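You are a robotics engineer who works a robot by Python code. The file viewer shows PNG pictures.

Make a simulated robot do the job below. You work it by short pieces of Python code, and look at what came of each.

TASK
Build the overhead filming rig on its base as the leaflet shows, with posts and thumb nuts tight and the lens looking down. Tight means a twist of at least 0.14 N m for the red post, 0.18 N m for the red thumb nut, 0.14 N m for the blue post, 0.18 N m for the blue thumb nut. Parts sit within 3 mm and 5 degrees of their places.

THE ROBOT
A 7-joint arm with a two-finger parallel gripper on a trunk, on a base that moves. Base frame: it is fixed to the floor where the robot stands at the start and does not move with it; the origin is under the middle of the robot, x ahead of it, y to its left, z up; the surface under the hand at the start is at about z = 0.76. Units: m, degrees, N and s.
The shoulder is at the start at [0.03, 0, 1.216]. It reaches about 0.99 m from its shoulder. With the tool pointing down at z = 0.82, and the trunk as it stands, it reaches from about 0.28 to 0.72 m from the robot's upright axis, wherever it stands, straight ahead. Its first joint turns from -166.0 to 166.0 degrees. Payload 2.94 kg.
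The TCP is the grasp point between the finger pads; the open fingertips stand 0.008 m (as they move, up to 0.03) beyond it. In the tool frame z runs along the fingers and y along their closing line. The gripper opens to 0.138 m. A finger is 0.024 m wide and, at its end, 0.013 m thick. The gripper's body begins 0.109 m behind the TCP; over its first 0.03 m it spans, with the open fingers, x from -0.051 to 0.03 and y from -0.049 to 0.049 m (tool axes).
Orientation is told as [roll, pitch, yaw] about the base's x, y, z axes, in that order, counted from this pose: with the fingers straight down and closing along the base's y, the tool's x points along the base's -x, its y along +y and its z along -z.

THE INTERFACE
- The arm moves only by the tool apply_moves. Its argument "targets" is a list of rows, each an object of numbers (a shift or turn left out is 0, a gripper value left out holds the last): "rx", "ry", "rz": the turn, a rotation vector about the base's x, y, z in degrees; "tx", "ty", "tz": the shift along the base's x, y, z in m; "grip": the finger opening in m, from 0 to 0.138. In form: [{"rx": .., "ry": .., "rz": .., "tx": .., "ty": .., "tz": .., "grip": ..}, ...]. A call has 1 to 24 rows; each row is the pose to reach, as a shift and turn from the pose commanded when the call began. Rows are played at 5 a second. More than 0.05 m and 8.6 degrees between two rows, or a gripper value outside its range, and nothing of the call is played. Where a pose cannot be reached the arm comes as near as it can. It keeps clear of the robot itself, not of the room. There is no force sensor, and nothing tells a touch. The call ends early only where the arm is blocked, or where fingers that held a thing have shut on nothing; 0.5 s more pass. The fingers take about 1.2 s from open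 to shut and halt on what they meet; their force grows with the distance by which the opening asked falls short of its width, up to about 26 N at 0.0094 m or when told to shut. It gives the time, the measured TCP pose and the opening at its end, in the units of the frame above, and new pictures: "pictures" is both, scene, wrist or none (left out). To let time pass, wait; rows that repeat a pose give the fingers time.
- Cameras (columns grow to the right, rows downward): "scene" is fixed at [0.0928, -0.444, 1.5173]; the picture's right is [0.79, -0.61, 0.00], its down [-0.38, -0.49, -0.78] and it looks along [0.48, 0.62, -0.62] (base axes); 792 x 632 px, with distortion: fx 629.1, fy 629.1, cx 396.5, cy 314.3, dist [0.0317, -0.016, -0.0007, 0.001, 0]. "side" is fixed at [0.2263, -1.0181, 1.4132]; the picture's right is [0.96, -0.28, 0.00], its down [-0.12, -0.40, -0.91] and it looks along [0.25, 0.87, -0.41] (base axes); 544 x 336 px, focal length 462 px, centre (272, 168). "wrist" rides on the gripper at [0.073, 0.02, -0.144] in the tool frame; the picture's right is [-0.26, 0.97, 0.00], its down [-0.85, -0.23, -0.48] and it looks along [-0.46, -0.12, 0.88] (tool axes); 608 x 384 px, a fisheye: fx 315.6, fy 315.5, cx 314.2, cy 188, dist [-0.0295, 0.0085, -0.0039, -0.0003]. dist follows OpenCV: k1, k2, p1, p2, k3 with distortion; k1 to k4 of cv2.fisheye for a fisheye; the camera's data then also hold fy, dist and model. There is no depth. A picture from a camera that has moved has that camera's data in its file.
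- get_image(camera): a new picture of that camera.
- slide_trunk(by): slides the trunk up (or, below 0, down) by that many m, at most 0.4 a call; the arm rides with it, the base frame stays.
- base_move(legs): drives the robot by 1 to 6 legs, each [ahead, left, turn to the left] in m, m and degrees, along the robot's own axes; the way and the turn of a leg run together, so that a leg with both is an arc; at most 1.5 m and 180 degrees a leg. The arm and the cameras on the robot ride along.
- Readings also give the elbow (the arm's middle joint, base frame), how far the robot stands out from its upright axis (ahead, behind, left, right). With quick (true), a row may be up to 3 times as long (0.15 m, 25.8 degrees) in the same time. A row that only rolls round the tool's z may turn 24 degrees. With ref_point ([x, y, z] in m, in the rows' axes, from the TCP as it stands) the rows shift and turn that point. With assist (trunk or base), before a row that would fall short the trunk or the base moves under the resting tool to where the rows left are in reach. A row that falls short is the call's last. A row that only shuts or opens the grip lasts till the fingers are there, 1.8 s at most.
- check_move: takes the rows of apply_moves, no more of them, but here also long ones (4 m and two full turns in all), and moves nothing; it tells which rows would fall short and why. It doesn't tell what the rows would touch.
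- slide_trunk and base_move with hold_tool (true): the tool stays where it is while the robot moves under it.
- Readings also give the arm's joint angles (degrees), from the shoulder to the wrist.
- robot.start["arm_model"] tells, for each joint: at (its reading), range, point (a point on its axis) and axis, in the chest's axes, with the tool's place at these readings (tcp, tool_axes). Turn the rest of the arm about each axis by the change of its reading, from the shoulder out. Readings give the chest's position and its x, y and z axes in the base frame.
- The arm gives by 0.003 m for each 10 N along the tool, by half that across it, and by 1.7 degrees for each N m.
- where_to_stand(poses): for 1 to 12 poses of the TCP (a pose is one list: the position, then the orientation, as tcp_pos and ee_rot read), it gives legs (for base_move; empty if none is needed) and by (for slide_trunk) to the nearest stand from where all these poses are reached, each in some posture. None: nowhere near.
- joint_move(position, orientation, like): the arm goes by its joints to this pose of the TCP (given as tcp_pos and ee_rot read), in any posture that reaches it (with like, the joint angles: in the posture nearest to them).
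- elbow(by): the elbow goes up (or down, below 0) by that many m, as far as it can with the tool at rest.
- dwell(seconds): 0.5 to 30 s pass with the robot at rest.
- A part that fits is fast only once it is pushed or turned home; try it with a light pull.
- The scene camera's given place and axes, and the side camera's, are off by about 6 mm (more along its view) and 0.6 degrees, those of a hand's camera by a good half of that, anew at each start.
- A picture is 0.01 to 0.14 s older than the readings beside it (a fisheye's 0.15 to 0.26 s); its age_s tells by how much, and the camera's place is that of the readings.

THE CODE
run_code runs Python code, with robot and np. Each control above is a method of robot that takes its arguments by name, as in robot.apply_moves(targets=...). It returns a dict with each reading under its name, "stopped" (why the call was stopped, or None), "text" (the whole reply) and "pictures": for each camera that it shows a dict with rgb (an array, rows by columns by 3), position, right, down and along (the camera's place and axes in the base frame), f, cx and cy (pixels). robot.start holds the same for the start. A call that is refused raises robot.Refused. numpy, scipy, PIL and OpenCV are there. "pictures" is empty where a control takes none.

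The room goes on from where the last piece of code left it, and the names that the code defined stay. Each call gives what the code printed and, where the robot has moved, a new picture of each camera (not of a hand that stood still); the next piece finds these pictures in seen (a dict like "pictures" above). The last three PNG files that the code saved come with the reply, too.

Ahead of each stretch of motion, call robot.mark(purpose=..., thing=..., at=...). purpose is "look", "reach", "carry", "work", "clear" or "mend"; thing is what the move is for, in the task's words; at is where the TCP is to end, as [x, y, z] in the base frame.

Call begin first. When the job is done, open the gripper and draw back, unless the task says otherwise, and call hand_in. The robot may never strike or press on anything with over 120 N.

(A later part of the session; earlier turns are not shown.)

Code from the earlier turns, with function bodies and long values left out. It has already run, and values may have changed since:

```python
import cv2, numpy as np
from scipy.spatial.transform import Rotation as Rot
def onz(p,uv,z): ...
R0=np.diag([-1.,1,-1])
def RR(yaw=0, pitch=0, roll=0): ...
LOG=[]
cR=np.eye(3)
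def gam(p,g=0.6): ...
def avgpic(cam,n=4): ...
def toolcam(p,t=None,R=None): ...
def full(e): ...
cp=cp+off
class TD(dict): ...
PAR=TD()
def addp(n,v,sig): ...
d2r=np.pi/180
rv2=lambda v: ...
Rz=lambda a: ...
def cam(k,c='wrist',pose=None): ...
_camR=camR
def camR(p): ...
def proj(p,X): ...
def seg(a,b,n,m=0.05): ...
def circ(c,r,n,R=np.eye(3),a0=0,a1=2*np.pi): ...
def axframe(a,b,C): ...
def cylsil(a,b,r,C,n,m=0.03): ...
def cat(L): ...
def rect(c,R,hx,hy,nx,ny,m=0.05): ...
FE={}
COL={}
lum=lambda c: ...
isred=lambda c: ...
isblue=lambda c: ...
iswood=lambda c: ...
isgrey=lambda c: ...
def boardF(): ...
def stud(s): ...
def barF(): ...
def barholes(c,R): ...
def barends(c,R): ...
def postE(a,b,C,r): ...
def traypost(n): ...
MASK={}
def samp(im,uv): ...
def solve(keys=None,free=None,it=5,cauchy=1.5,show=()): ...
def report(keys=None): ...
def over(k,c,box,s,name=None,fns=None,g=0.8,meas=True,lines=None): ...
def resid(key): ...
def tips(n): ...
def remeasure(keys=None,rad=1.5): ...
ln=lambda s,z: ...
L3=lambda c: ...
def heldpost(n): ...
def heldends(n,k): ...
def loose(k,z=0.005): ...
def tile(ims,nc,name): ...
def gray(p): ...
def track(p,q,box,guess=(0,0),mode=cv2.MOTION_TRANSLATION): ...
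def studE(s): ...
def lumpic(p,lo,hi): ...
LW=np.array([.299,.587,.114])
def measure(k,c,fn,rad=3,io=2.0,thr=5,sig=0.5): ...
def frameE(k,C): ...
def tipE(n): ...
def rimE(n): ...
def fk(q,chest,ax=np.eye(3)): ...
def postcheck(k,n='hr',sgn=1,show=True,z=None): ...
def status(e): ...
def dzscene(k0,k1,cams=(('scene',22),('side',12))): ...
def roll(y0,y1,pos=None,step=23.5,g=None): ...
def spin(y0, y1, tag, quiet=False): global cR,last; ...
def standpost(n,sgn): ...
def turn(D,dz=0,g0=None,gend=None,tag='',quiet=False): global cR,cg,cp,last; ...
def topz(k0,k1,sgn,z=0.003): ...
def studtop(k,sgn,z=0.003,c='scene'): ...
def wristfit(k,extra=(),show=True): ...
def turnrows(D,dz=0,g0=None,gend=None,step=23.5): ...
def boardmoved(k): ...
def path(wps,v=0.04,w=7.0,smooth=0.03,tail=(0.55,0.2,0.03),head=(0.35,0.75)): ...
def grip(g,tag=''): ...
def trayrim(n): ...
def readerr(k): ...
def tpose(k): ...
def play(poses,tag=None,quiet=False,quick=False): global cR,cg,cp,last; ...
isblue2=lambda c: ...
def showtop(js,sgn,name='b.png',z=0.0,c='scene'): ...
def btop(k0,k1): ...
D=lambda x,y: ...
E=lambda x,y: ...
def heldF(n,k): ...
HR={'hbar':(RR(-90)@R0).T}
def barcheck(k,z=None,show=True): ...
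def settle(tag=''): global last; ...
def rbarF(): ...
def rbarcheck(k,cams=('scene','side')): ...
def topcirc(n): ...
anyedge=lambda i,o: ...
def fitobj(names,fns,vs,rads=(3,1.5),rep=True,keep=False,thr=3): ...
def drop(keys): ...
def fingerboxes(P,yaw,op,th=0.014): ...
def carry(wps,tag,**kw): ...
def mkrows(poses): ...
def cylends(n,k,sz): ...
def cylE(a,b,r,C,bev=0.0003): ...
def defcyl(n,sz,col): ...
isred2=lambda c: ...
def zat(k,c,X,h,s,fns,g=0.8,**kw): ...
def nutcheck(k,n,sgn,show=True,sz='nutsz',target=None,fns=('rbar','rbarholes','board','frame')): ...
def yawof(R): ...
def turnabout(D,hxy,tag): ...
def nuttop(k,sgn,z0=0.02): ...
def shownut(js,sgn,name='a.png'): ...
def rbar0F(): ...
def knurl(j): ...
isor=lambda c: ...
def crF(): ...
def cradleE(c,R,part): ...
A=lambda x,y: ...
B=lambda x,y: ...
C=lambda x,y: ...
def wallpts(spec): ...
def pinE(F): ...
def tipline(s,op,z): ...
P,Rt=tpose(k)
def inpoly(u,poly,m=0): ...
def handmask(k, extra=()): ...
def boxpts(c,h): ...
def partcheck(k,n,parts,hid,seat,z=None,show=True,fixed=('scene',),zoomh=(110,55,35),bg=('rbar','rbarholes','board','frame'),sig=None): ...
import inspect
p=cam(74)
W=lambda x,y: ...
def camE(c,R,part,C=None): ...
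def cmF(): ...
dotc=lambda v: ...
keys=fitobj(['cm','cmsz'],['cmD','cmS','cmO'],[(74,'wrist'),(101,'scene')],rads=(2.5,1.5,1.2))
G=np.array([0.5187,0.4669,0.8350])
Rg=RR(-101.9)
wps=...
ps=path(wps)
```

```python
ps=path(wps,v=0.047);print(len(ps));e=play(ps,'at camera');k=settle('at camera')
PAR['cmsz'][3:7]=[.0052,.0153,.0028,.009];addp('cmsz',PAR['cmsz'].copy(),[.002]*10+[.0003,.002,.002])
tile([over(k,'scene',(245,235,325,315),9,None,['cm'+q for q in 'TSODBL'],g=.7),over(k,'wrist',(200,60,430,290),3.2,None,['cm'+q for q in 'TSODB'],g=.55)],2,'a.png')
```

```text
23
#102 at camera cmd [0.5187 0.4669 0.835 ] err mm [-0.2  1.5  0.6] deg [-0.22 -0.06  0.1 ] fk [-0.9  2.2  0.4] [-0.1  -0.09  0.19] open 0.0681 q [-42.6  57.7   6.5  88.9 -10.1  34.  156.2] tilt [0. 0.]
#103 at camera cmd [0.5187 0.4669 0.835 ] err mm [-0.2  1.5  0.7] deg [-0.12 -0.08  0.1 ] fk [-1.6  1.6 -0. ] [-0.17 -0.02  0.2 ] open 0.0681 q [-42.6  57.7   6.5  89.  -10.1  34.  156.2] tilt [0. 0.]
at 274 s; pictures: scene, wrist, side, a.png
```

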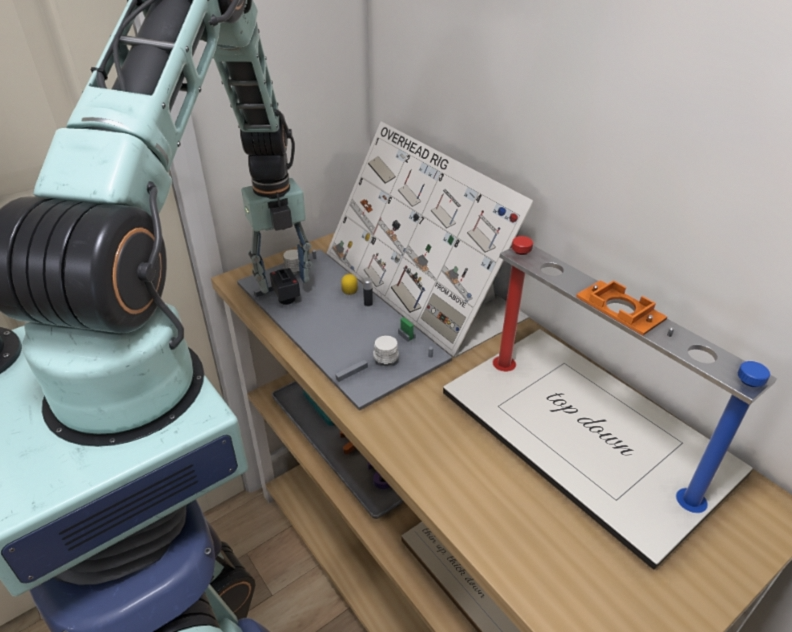

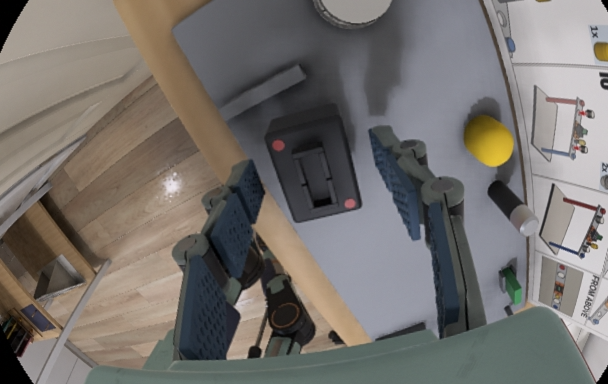

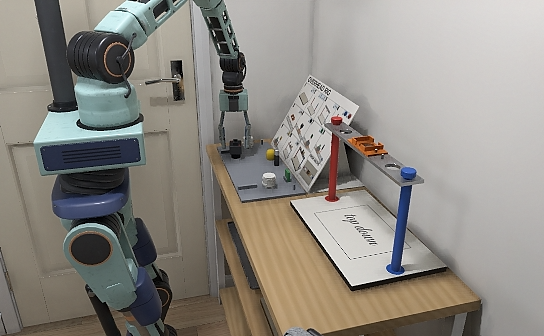

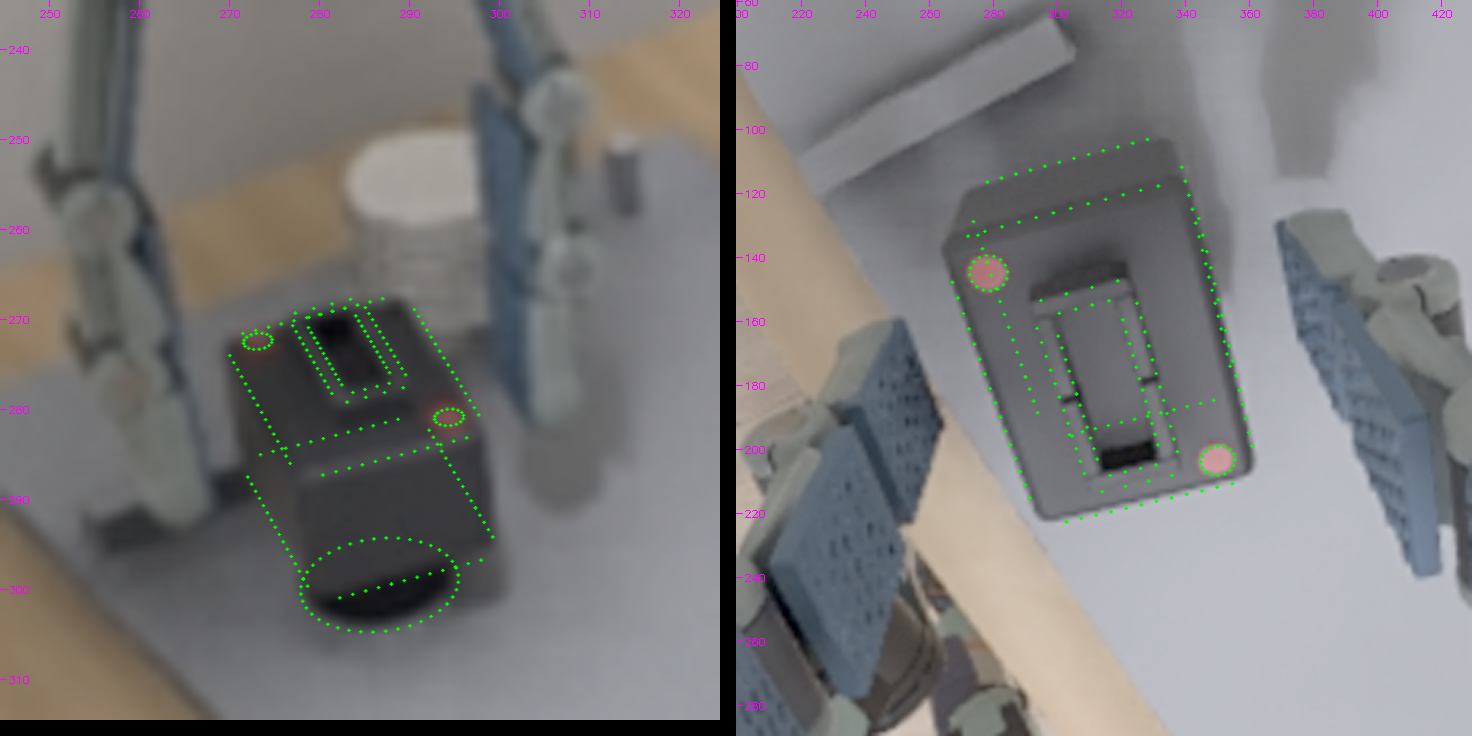

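```python
addp('cmrf',[.002],.0005)
def rboxsil(c,R,h,rf,C,n=(10,12,6)):
    L=[];ok=[]
    for ax in range(3):
        u,v=[a for a in range(3) if a!=ax]
        for su in(1,-1):
            for sv in(1,-1):
                m=c+R[:,u]*su*(h[u]-rf)+R[:,v]*sv*(h[v]-rf);d=R[:,ax];nn=np.cross(d,m-C);nn/=np.linalg.norm(nn)
                if nn@(R[:,u]*su+R[:,v]*sv)<0: nn=-nn;d=-d
                L.append(seg(m+nn*rf-d*(h[ax]-rf),m+nn*rf+d*(h[ax]-rf),n[ax],.08));ok+=[min(nn@R[:,u]*su,nn@R[:,v]*sv)>0.01]*n[ax]
    return cat(L),np.array(ok)
def camR(c,R,C):
    hx,hy,H=PAR['cmsz'][:3];return rboxsil(c-R[:,2]*H/2,R,(hx,hy,H/2),PAR['cmrf'][0],C)
FE['cmR']=lambda k,C:camR(*cmF(),C)[0]
COL['cmR']=lambda i,o:(np.abs(i@LW-o@LW)>10)
vs=[(74,'wrist'),(103,'wrist'),(101,'scene')]
for k_,c_ in vs: MASK[(k_,c_,'cmR')]=(lambda ok:lambda u,i:ok)(camR(*cmF(),cam(k_,c_)['position'])[1])
MASK[(101,'scene','cmO')]=lambda u,i:i<0;MASK[(101,'scene','cmS')]=lambda u,i:i<0
PAR['cmsz'][6]=.0085
keys=fitobj(['cm','cmsz','cmrf','d103'],['cmD','cmS','cmO','cmR'],vs,rads=(2.,1.5,1.2))
tile([over(103,'wrist',(240,80,390,230),4.8,None,['cm'+q for q in 'SODR'],g=.55),over(74,'wrist',(90,50,260,220),4.3,None,['cm'+q for q in 'SODR'],g=.55)],2,'a.png')
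drop(keys);print(PAR['cm'][3]/d2r);P,Rt=tpose(103);print(P,Rt.T@(cmF()[0]-P))
```

```text
Traceback (most recent call last):
  File "code88", line 20, in <module>
    keys=fitobj(['cm','cmsz','cmrf','d103'],['cmD','cmS','cmO','cmR'],vs,rads=(2.,1.5,1.2))
  File "code55", line 12, in fitobj
    for q in keys: measure(*q,rad,thr=thr)
                   ~~~~~~~^^^^^^^^^^^^^^^^
  File "code19", line 4, in measure
    p=cam(k,c);im=p['rgb'].astype(float);X,X2=FE[fn](k,p['position']);u=proj(p,X);t=proj(p,X2)-u;t/=np.linalg.norm(t,axis=1,keepdims=True)+1e-15
                                                                        ~~~~^^^^^
  File "code12", line 36, in proj
    X=np.atleast_2d(np.array(X,float)); Xc=(X-p['position'])@camR(p)
                                                             ~~~~^^^
TypeError: camR() missing 2 required positional arguments: 'R' and 'C'
at 274 s; pictures: none, as the robot has not moved
```

```python
import linecache
def camR(p): return np.stack([p['right'],p['down'],p['along']],1) if 'M' in p else _camR(p)
def cmsil(c,R,C):
    hx,hy,H=PAR['cmsz'][:3];return rboxsil(c-R[:,2]*H/2,R,(hx,hy,H/2),PAR['cmrf'][0],C)
FE['cmR']=lambda k,C:cmsil(*cmF(),C)[0]
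for k_,c_ in vs: MASK[(k_,c_,'cmR')]=(lambda ok:lambda u,i:ok)(cmsil(*cmF(),cam(k_,c_)['position'])[1])
keys=fitobj(['cm','cmsz','cmrf','d103'],['cmD','cmS','cmO','cmR'],vs,rads=(2.,1.5,1.2))
tile([over(103,'wrist',(240,80,390,230),4.8,None,['cm'+q for q in 'SODR'],g=.55),over(74,'wrist',(90,50,260,220),4.3,None,['cm'+q for q in 'SODR'],g=.55)],2,'a.png')
drop(keys);print(PAR['cm'][3]/d2r);P,Rt=tpose(103);print(P,Rt.T@(cmF()[0]-P))
```

```text
cm [ 518.63  466.8   822.77 -204.03] +- [0.09 0.04 0.19 2.07]
cmsz [20.61 28.4  31.85  5.29 15.3   2.39  7.88 13.98 22.03  3.03  1.08 17.   21.  ] +- [0.07 0.08 0.35 0.04 0.06 0.06 0.16 0.07 0.06 0.03 0.15 2.   2.  ]
cmrf [1.9] +- [0.26]
d103 [-0.49  0.71  0.09 -2.29 -1.13  2.05] +- [0.09 0.14 0.25 1.47 1.47 1.36]
74wr cmD n32 0.17; 74wr cmS n31 0.17; 74wr cmO n16 0.32; 74wr cmR n50 0.23; 103wr cmD n32 0.17; 103wr cmS n28 0.29; 103wr cmO n26 0.31; 103wr cmR n48 0.26; 101sc cmD n22 0.24; 101sc cmR n48 0.15
-11.689955968462254
[0.5182 0.4676 0.8351] [-0.0007  0.0006  0.0123]
at 274 s; pictures: a.png
```

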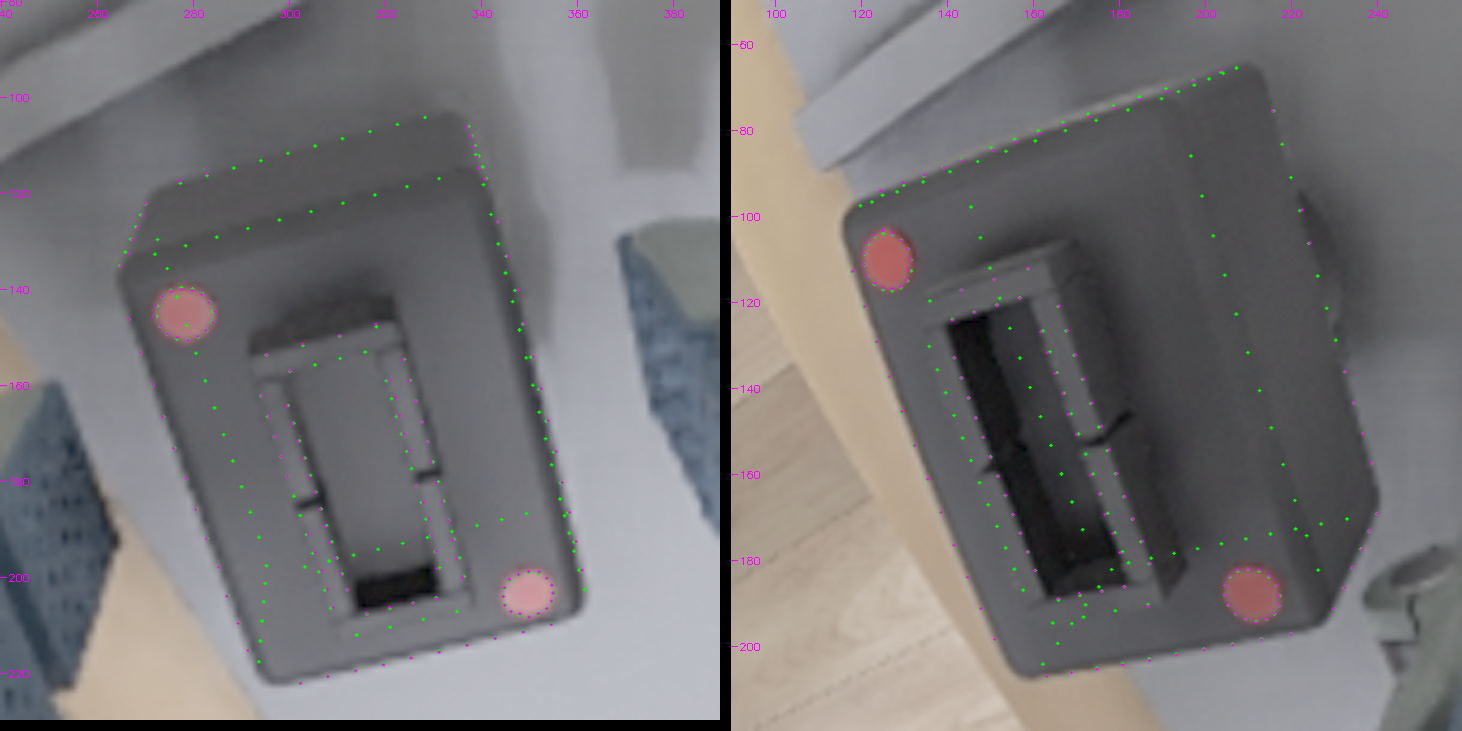

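```python
e=grip(0.0,'camera gripped');k=len(LOG)-1
HR['hcm']=HR['hbar'];P,Rt=tpose(k);c,R=cmF()
addp('hcm',np.r_[Rt.T@(c-P),Rot.from_matrix(Rt.T@R@HR['hcm'].T).as_rotvec()],[.001]*3+[.02]*3);print(PAR['hcm'])
for q in 'TSODBL': FE['hcm'+q]=(lambda q:lambda k,C:camE(*heldF('hcm',k),q))(q);COL['hcm'+q]=COL.get('cm'+q)
FE['hcmR']=lambda k,C:cmsil(*heldF('hcm',k),C)[0];COL['hcmR']=COL['cmR']
def cmmask(k):
    for c_ in('wrist','scene','side'):
        ok=cmsil(*heldF('hcm',k),cam(k,c_)['position'])[1]
        if c_=='wrist':
            m=handmask(k);MASK[(k,c_,'hcmR')]=(lambda ok,m:lambda u,i:ok&m(u,i))(ok,m)
        else: MASK[(k,c_,'hcmR')]=(lambda ok:lambda u,i:ok)(ok)
cmmask(k)
keys=fitobj(['hcm'],['hcmD','hcmS','hcmO','hcmR'],[(k,'wrist')],rads=(2.5,1.5,1.2))
over(k,'wrist',(220,70,420,250),5,'a.png',['hcm'+q for q in 'SODR'],g=.55);drop(keys)
```

```text
#104 camera gripped cmd [0.5187 0.4669 0.835 ] err mm [-0.3  1.5  0.8] deg [-0.12 -0.08  0.1 ] fk [-0.9  0.9 -0. ] [-0.17 -0.02  0.1 ] open 0.0419 q [-42.5  57.7   6.5  89.  -10.1  34.  156.2] tilt [0. 0.]
[-0.0008  0.0005  0.0125  0.0014  0.0023 -0.0019]
hcm [-0.74  0.05 12.63  0.3  -1.1  -3.38] +- [0.12 0.05 0.25 4.37 3.9  2.51]
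104wr hcmD n32 0.14; 104wr hcmS n27 0.22; 104wr hcmO n26 0.17; 104wr hcmR n28 0.18
at 276 s; pictures: scene, wrist, side, a.png
```

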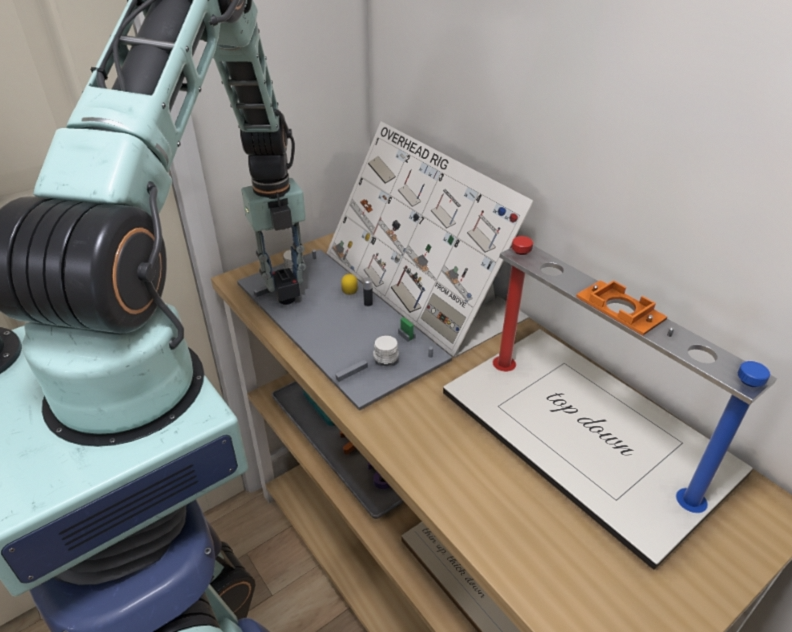

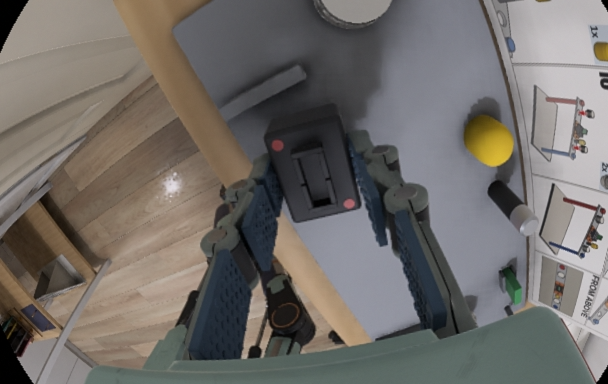

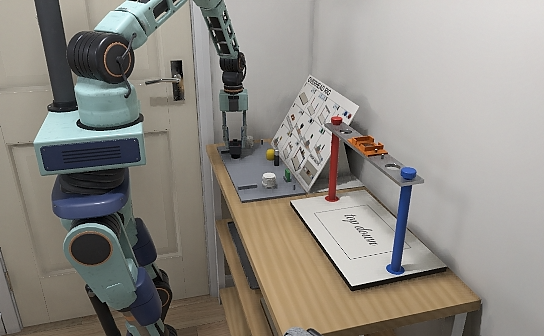

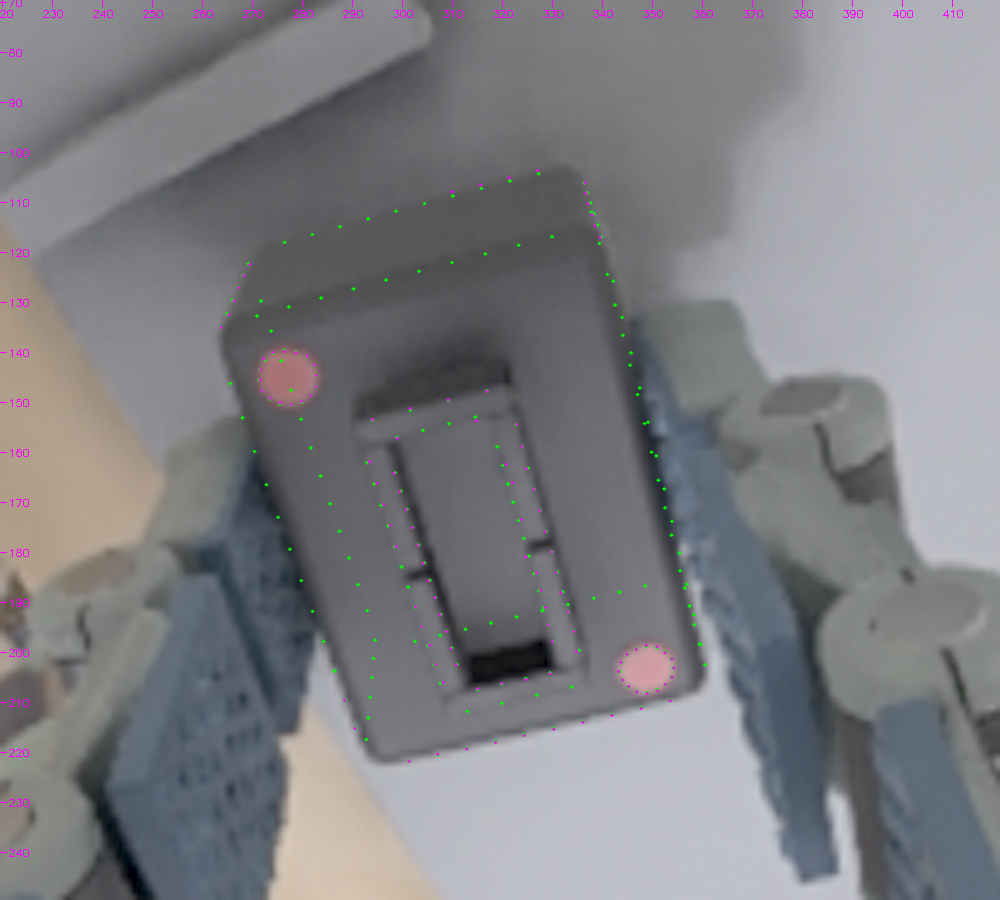

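```python
print([n for n in PAR if 'cr' in n],[n for n in FE if 'cr' in n],PAR['crsz'])
addp('rcr',[-.0007,-.00025,0,0,0,.2*d2r],[.001,.001,.0003,.003,.003,.02])
def rcrF():
    c,R=rbarF();h=PAR['rcr'];return c+h[:3],R@rv2(h[3:])
pre=[n for n in FE if 'cr' in n and n.endswith('P') and n.startswith('h')][0][:-1]
for q in 'PHW': FE['rcr'+q]=(lambda q:lambda k,C:cradleE(*rcrF(),q))(q);COL['rcr'+q]=COL[pre+q]
m=handmask(101)
for f in('rcrP','rcrH','rcrW','rbar','rbarholes','board','frame'): MASK[(101,'wrist',f)]=m
keys=fitobj(['rcr','d101'],['rcrP','rcrH','rcrW','rbar','rbarholes','board','frame'],[(101,'wrist'),(103,'scene')],rads=(2.,1.5,1.2))
tile([over(101,'wrist',(220,50,420,250),3.6,None,['rcrP','rcrH','rcrW','rbar'],g=.7),zat(103,'scene',rcrF()[0],50,7,['rcrP','rcrH','rcrW','rbar'])],2,'a.png');drop(keys)
print(rcrF()[0],yawof(rcrF()[1]),[ (k,(PAR['d%d'%k]*1e3).round(2)) for k in (96,97,100,101) if 'd%d'%k in PAR])
```

```text
['cr', 'crsz', 'b_wristcrP', 'b_wristcrH', 'b_wristcrW', 'b_scenecrP', 'b_scenecrH', 'b_scenecrW', 'b_sidecrP', 'b_sidecrH', 'b_sidecrW', 'hcr', 'b_wristhcrP', 'b_wristhcrH', 'b_wristhcrW', 'b_scenehcrP', 'b_scenehcrH', 'b_scenehcrW'] ['crP', 'crH', 'crW', 'hcrP', 'hcrH', 'hcrW'] [0.0256 0.0517 0.0053 0.0419 0.0036 0.0189 0.0217 0.0296 0.0161 0.0028 0.012 ]
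rcr [-0.74 -0.18  0.1   2.77 -0.48  0.55] +- [0.06 0.08 0.08 1.55 2.22 1.21]
d101 [-0.12 -0.59 -0.63  0.77 -4.17  2.56] +- [0.05 0.11 0.12 0.68 0.38 0.47]
101wr rcrP n35 0.41; 101wr rcrH n53 0.32; 101wr rcrW n91 0.22; 101wr rbar n54 0.15; 101wr rbarholes n30 0.24; 101wr board n44 0.11; 101wr frame n36 0.12; 103sc rcrP n36 0.19; 103sc rcrH n59 0.18; 103sc rcrW n61 0.21; 103sc rbar n85 0.12; 103sc rbarholes n48 0.17; 103sc board n119 0.21; 103sc frame n102 0.13
[ 0.7255 -0.1011  1.0045] 1.635924377564102 [(96, array([ 0.66, -0.45, -0.31,  0.99, -4.04,  1.27])), (97, array([ 0.61,  0.15, -0.24,  0.43, -4.27,  3.76])), (100, array([-0.1 , -0.87, -1.74,  0.14, -3.88,  3.11])), (101, array([-0.12, -0.59, -0.63,  0.77, -4.17,  2.56]))]
at 276 s; pictures: a.png
```

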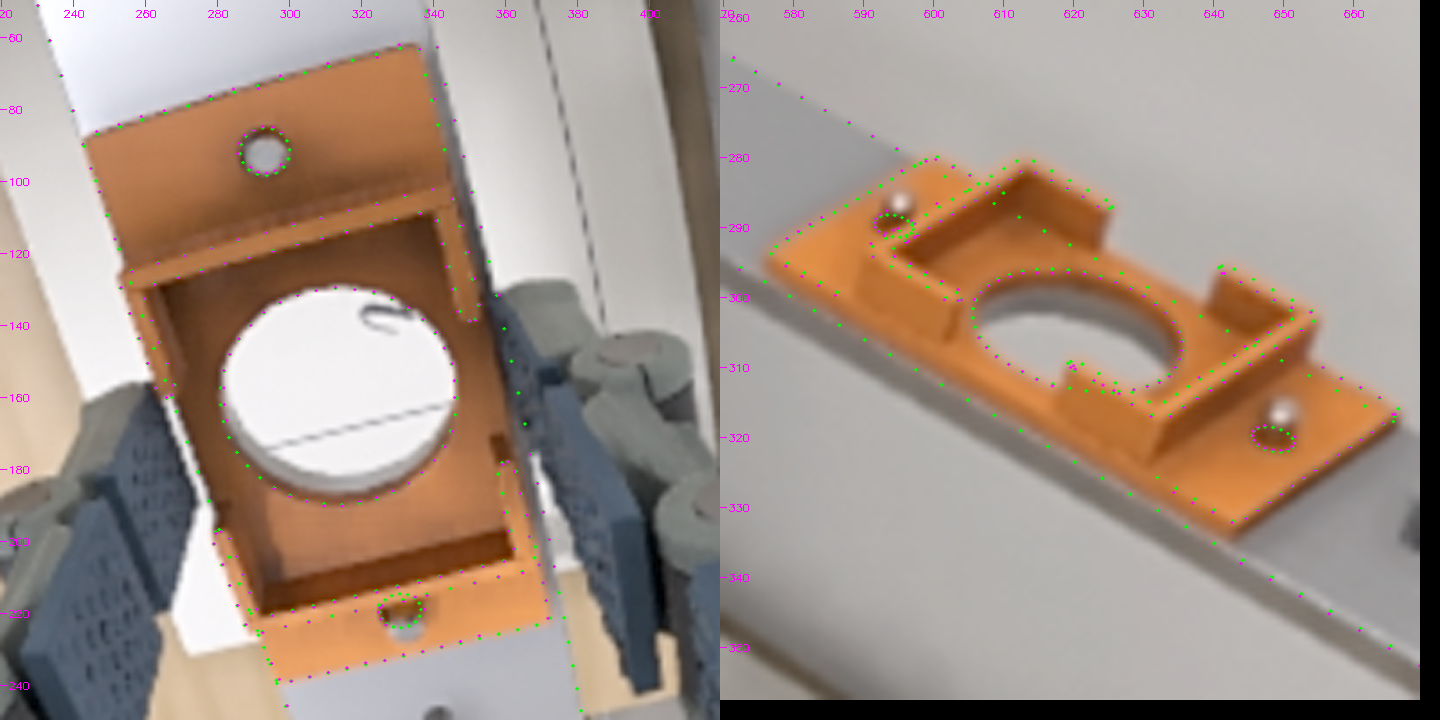

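```python
def aimcmd(n,c,R,d):
    h=PAR[n];Rt=R@HR[n].T@rv2(h[3:]).T;return c-Rt@h[:3]-d[:3],rv2(d[3:]).T@Rt@R0.T
def cmseat():
    c,R=rcrF();return c+[0,0,0.0052+0.032],RR(yawof(R))
d0=np.array([.0003,-.0004,-.0003,.0007,-.004,.002])
cs,Rs=cmseat();T,RT=aimcmd('hcm',cs+[0,0,.028],Rs,d0);print(T,Rot.from_matrix(RT).as_euler('xyz',degrees=True))
robot.mark(purpose='carry',thing='camera',at=(T-[0,0,.028]).tolist())
wps=[(cp+[0,0,0.05],cR,None,0.025),([0.54,0.36,1.00],RR(-99)),([0.63,0.10,1.135],RR(-92)),(T+[0,0,0.055],RT),(T,RT,None,0.02)]
ps=path(wps,v=0.047);print(len(ps));print(np.array([p[0] for p in ps]).round(3)[8:])
```

```text
[ 0.7251 -0.0999  1.0827] [ -0.2129   0.0284 -88.6723]
23
[[ 0.575  0.26   1.052]
 [ 0.588  0.221  1.072]
 [ 0.602  0.182  1.092]
 [ 0.615  0.143  1.112]
 [ 0.63   0.104  1.129]
 [ 0.648  0.063  1.135]
 [ 0.667  0.022  1.136]
 [ 0.687 -0.019  1.137]
 [ 0.706 -0.06   1.137]
 [ 0.72  -0.09   1.132]
 [ 0.725 -0.099  1.117]
 [ 0.725 -0.1    1.098]
 [ 0.725 -0.1    1.087]
 [ 0.725 -0.1    1.083]
 [ 0.725 -0.1    1.083]]
at 276 s; pictures: none, as the robot has not moved
```

```python
play(ps,'camera over cradle');k=settle('camera hover')
def cmcheck(k,**kw):
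    cmmask(k);h=PAR['hcm'];hid=[boxpts(h[:3]+[0,0,.016],[.029,.0215,.0165]),boxpts(h[:3]+[0,0,.043],[.017,.017,.011])]
    MASK[(k,'scene','hcmO')]=lambda u,i:i<0;MASK[(k,'scene','hcmS')]=lambda u,i:i<0
    return partcheck(k,'hcm',['hcmD','hcmS','hcmO','hcmR'],hid,cmseat(),bg=('rbar','rbarholes','board','frame','rcrP','rcrW'),**kw)
o,rv=cmcheck(k,z=.0007,sig=[.0004]*3+[.006]*3)
```

```text
#105 camera over cradle cmd [ 0.7251 -0.0999  1.0827] err mm [ 1.6 -1.6  0.2] deg [-0.12 -0.22 -0.33] fk [-0.1 -0.6 -1.1] [-0.09 -0.17 -0.2 ] open 0.0419 q [18.4 42.2  3.3 70.9 -2.5 67.  73.9] tilt [0. 0.]
#106 camera hover cmd [ 0.7251 -0.0999  1.0827] err mm [ 1.8 -1.6  0.5] deg [-0.12 -0.22 -0.33] fk [ 0.  -0.7 -0.6] [-0.09 -0.16 -0.2 ] open 0.0419 q [18.4 42.2  3.3 70.8 -2.5 67.1 73.9] tilt [0.0001 0.    ]
hcm [-0.52  0.08 12.18 -8.93  7.3  -2.63] +- [0.07 0.05 0.15 3.8  2.71 2.25]
d106 [ 0.21 -1.27 -0.27 -1.6  -4.56 -2.09] +- [0.07 0.09 0.17 1.24 0.37 0.57]
106wr hcmD n31 0.20; 106wr hcmS n22 0.40; 106wr hcmO n15 0.50; 106wr hcmR n30 0.24; 106sc hcmD n15 0.37; 106sc hcmR n37 0.11; 106wr rbar n39 0.15; 106wr rbarholes n30 0.31; 106wr board n48 0.11; 106wr frame n40 0.13; 106wr rcrP n21 0.52; 106wr rcrW n31 0.29
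part - seat mm [-0.07 -0.67 28.49] deg [ 0.36 -0.55 -0.28]
at 281 s; pictures: scene, wrist, side, b.png, a.png
```

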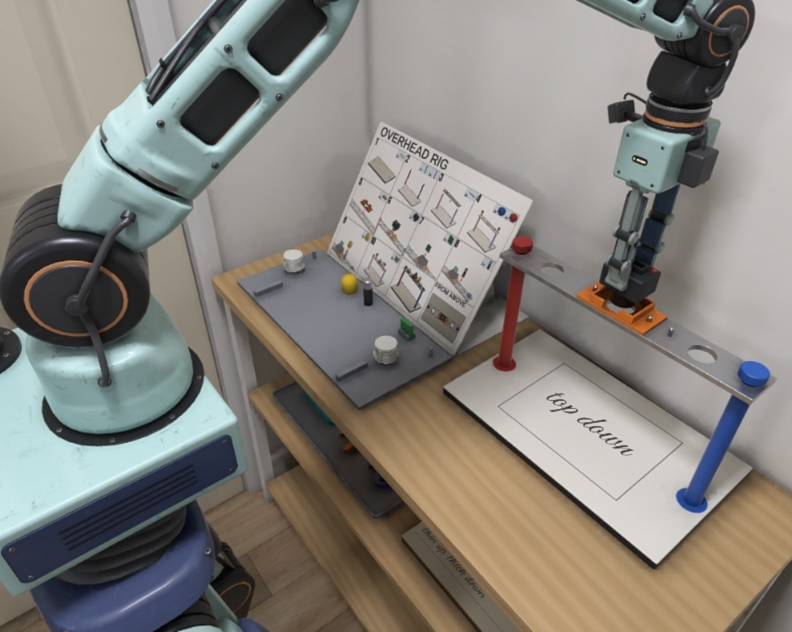

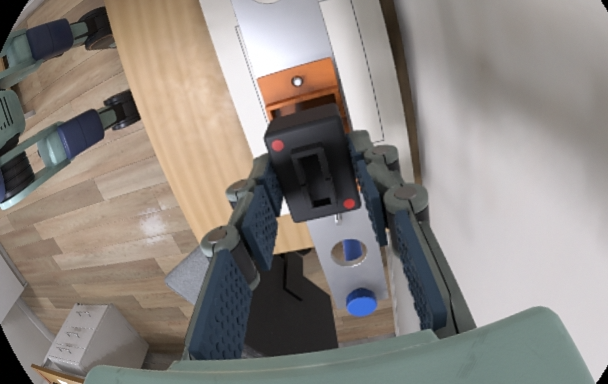

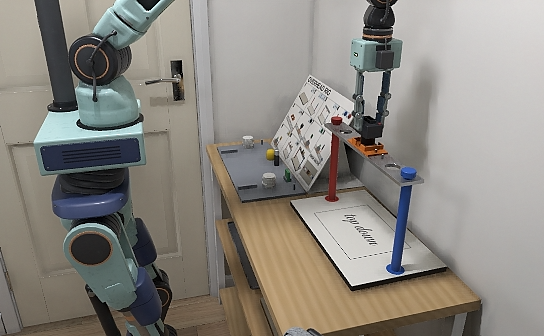

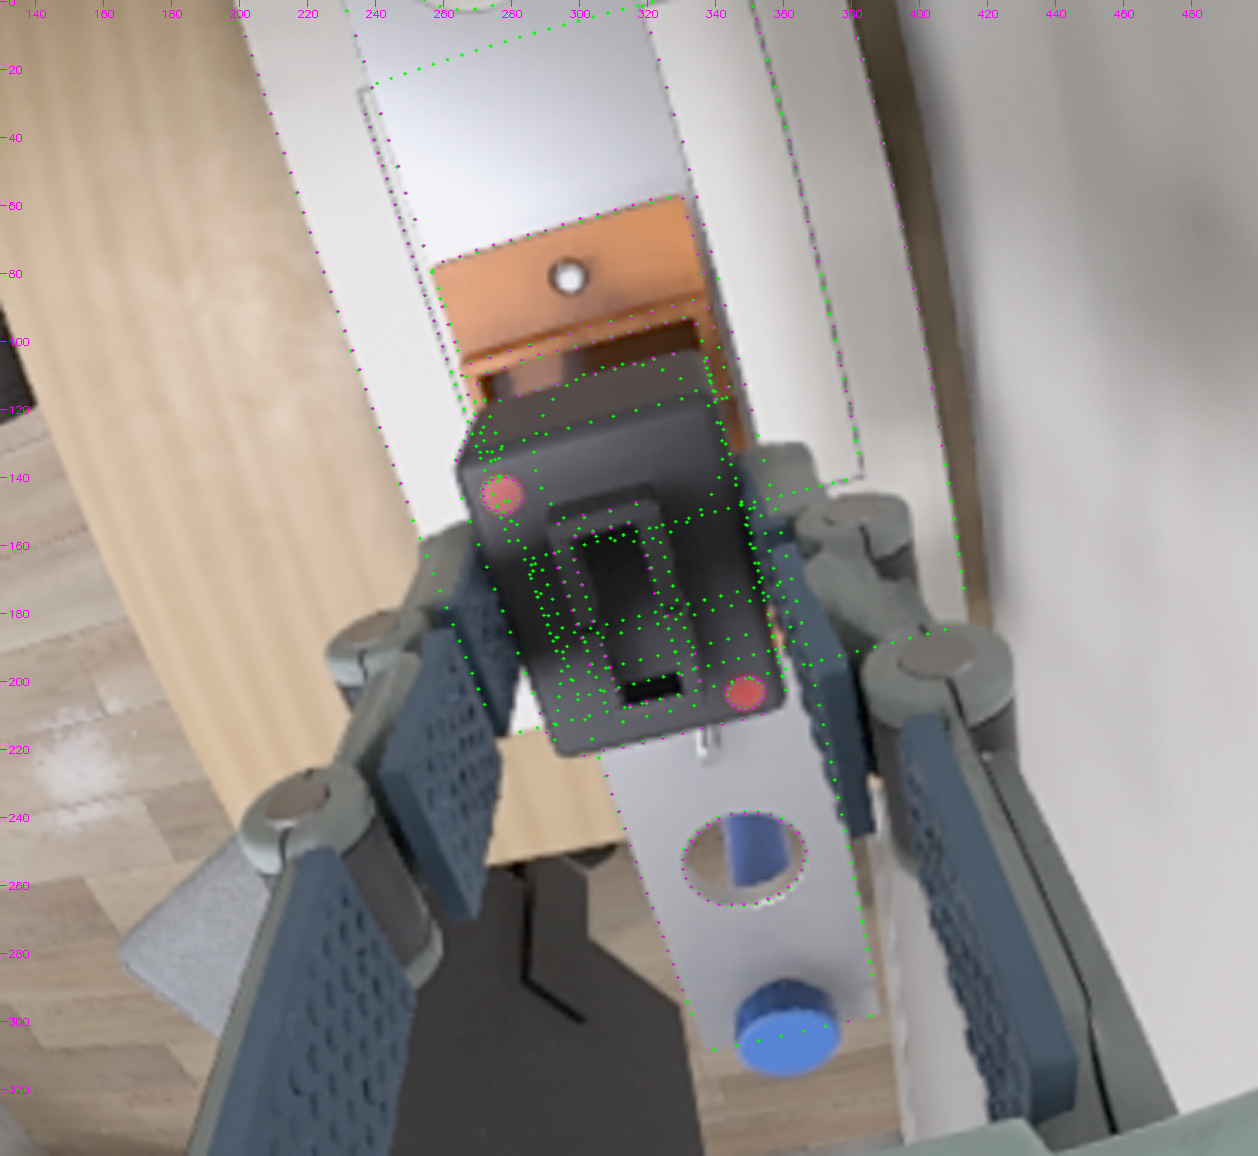

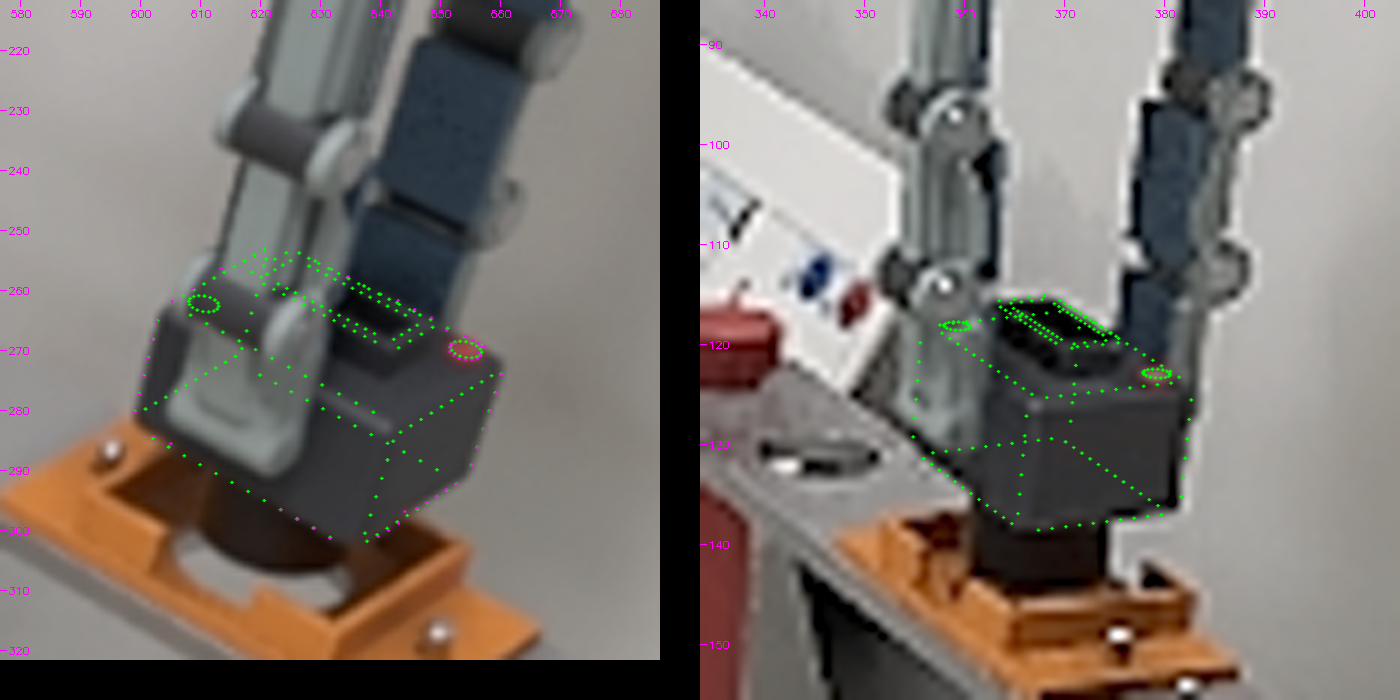

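```python
R1=rv2(np.radians([-0.15,0.25,0.25]))@cR
P1=cp+[0.0,0.0006,0]
ps=path([(P1+[0,0,-0.008],R1),(P1+[0,0,-0.0215],R1)],v=0.008,smooth=0)
play(ps,'camera entering');k=settle('camera entering')
o,rv=cmcheck(k,z=.002,sig=[.0003]*3+[.006]*3)
```

```text
#107 camera entering cmd [ 0.7251 -0.0993  1.0612] err mm [-0.3 -0.6 -0.1] deg [ 0.32 -0.06  0.02] fk [ 0.4 -0.4 -0.6] [ 0.36 -0.08  0.04] open 0.0419 q [18.4 43.8  3.3 71.6 -2.4 65.1 73.4] tilt [0.0001 0.    ]
#108 camera entering cmd [ 0.7251 -0.0993  1.0612] err mm [-0.3 -0.6  0. ] deg [ 0.32 -0.06  0.02] fk [ 0.4 -0.4 -0.6] [ 0.36 -0.08  0.04] open 0.0419 q [18.4 43.8  3.3 71.6 -2.4 65.1 73.4] tilt [0.0001 0.    ]
hcm [-0.33  0.12 11.8  -8.31 11.18 -1.67] +- [0.07 0.05 0.14 4.21 2.71 2.36]
d108 [ 0.57 -1.22 -0.47  7.74 -2.1   2.32] +- [0.06 0.09 0.16 1.15 0.42 0.55]
108wr hcmD n30 0.22; 108wr hcmS n18 0.40; 108wr hcmO n20 0.49; 108wr hcmR n26 0.14; 108sc hcmD n15 0.37; 108sc hcmR n38 0.26; 108wr rbar n39 0.17; 108wr rbarholes n30 0.32; 108wr board n48 0.10; 108wr frame n10 0.10; 108wr rcrP n22 0.64; 108wr rcrW n14 0.40
part - seat mm [0.26 0.25 7.16] deg [ 0.97 -0.11  0.17]
at 283 s; pictures: scene, wrist, side, b.png, a.png
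```

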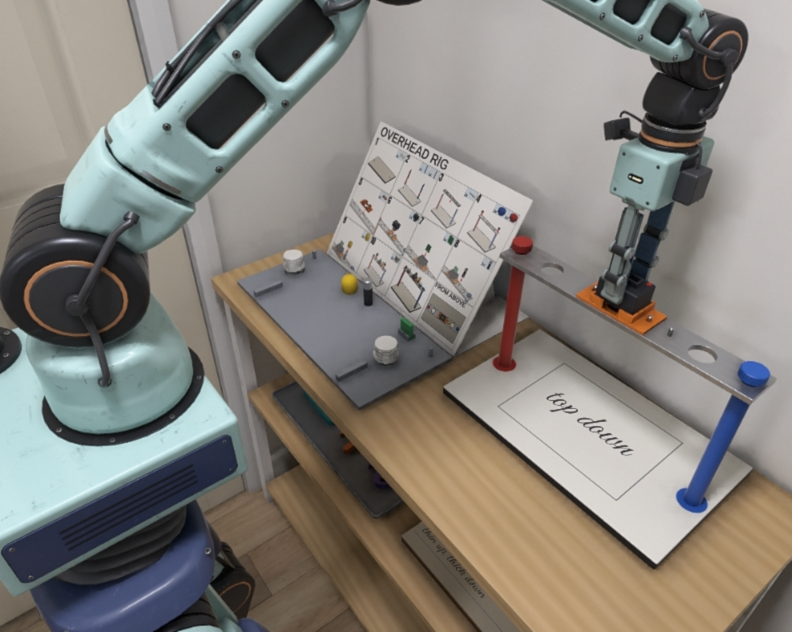

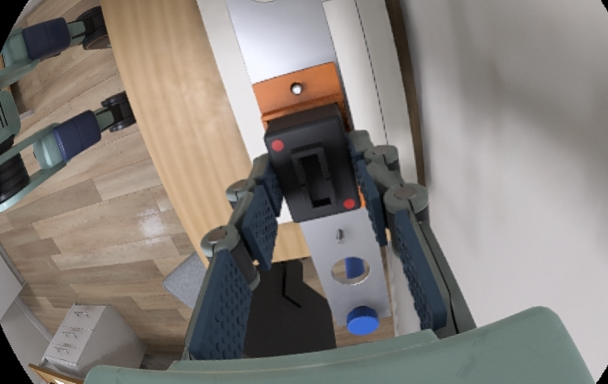

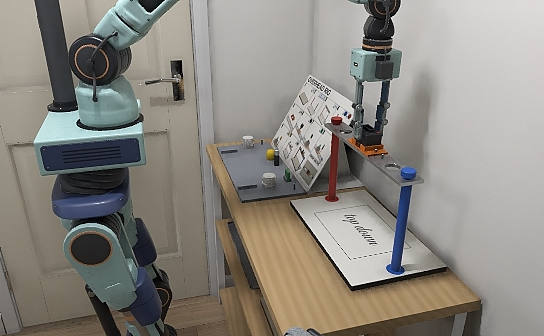

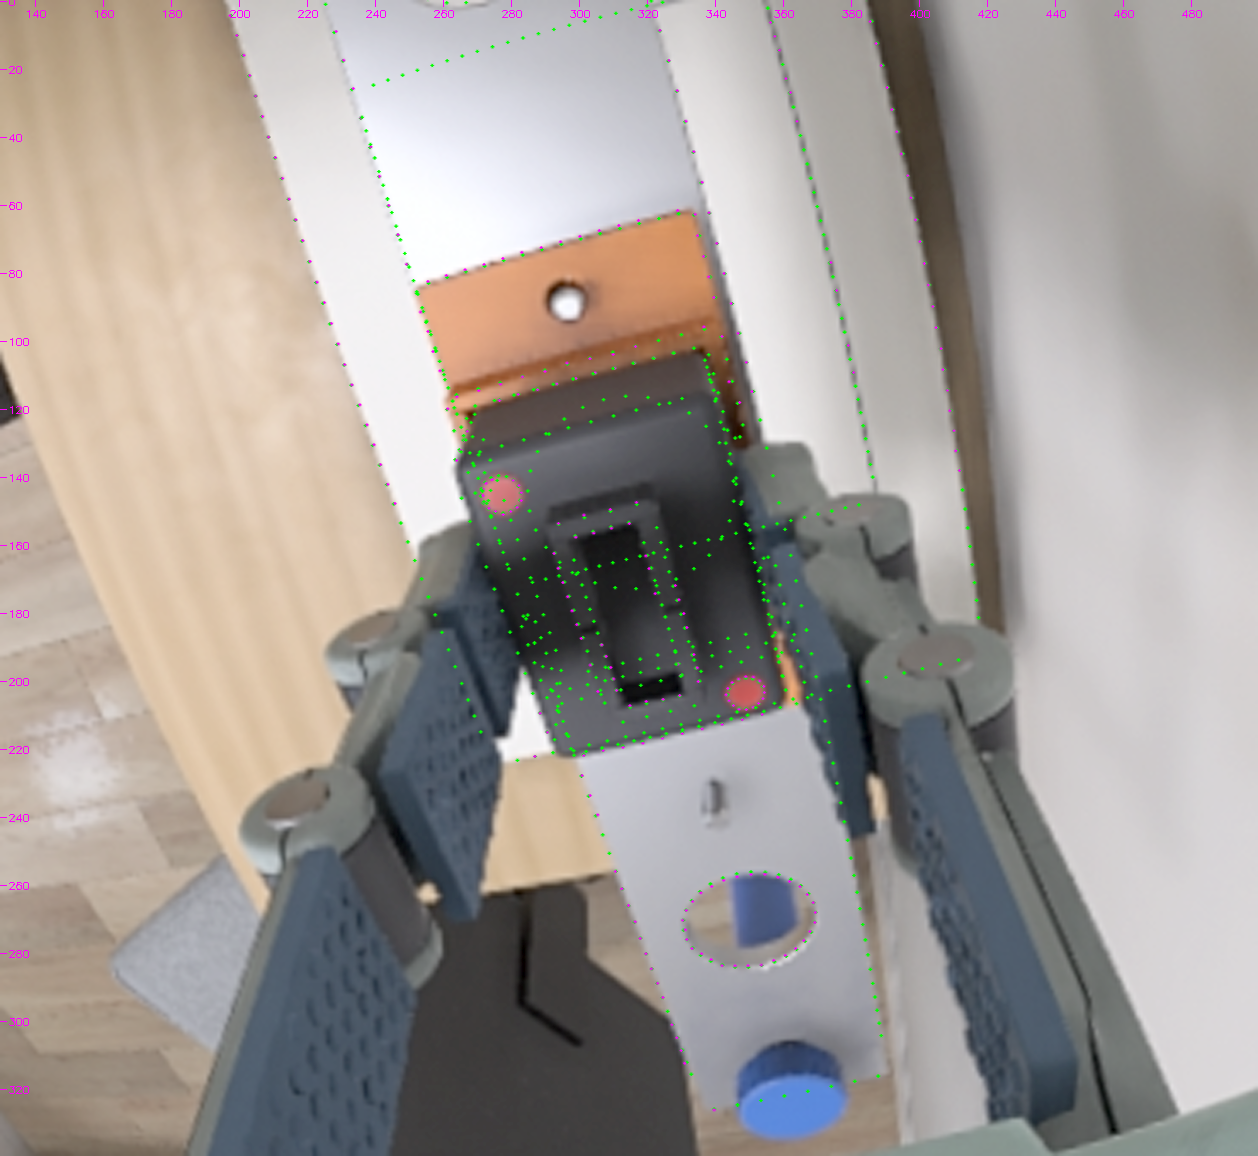

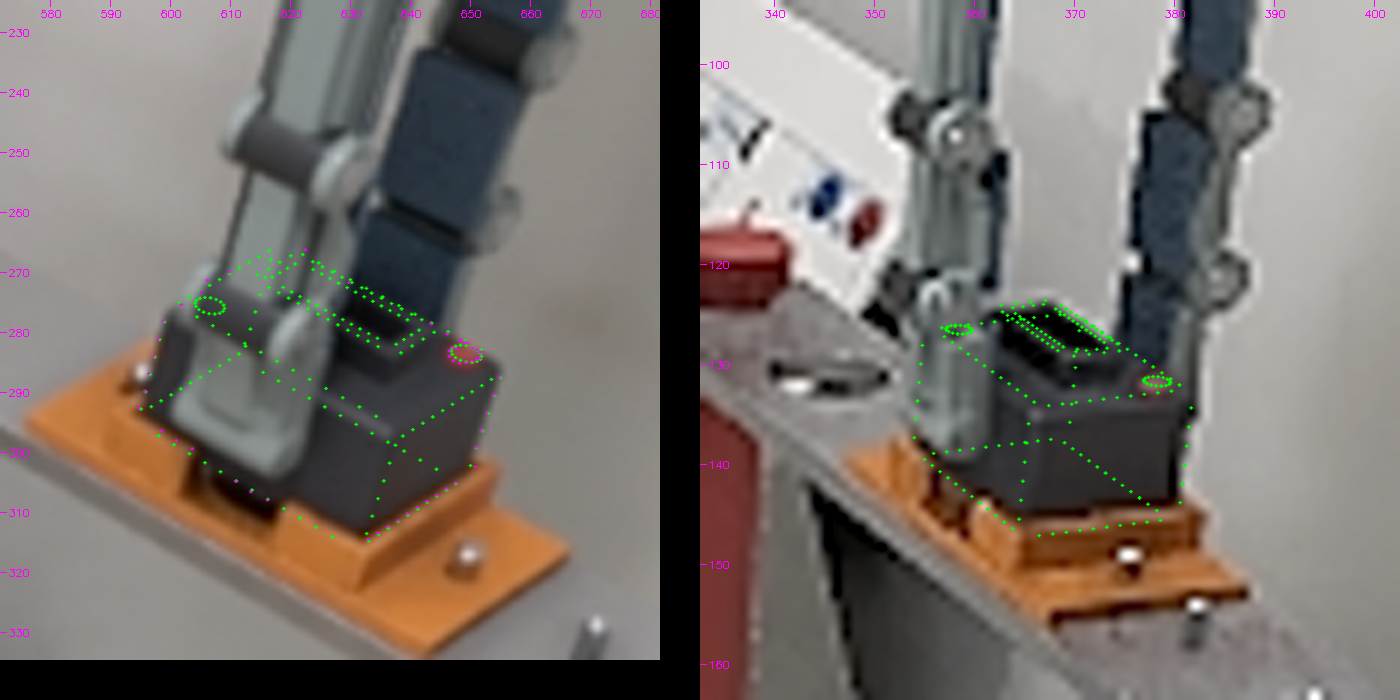

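```python
R1=rv2(np.radians([-0.4,0,0]))@cR
PS=cp+[-0.0002,-0.0003,-0.0072]
robot.mark(purpose='work',thing='camera',at=PS.tolist())
ps=path([(PS,R1),(PS+[0,0,-0.0065],R1)],v=0.004,smooth=0)
play(ps,'camera pressed');k=settle('camera pressed')
o,rv=cmcheck(k,z=.004,sig=[.0003,.0003,.002]+[.01]*3)
```

```text
#109 camera pressed cmd [ 0.7249 -0.0996  1.0475] err mm [-0.3 -0.4  7. ] deg [ 0.32 -0.17  0.02] fk [ 0.7 -0.4  7.6] [ 0.32 -0.33  0.04] open 0.0419 q [18.1 44.   3.  72.5 -2.6 63.7 73.6] tilt [-0.0011  0.0003]
#110 camera pressed cmd [ 0.7249 -0.0996  1.0475] err mm [-0.3 -0.4  7. ] deg [ 0.32 -0.17  0.02] fk [ 0.7 -0.4  7.5] [ 0.32 -0.33  0.04] open 0.0419 q [18.1 44.   3.  72.5 -2.6 63.7 73.6] tilt [-0.0011  0.0003]
hcm [-0.13  0.17 11.38 -3.98 16.09 -1.67] +- [0.09 0.05 0.17 5.19 3.8  2.65]
d110 [-0.31 -1.34  6.29  7.7  -6.97  2.43] +- [0.06 0.1  0.17 1.19 0.4  0.55]
110wr hcmD n28 0.26; 110wr hcmS n18 0.39; 110wr hcmO n21 0.45; 110wr hcmR n17 0.29; 110sc hcmD n15 0.37; 110sc hcmR n33 0.33; 110wr rbar n38 0.24; 110wr rbarholes n29 0.24; 110wr board n47 0.12; 110wr frame n16 0.16; 110wr rcrP n23 0.53; 110wr rcrW n6 0.73
part - seat mm [-0.73 -0.06  0.65] deg [ 0.84 -0.14  0.17]
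at 285 s; pictures: scene, wrist, side, b.png, a.png
```

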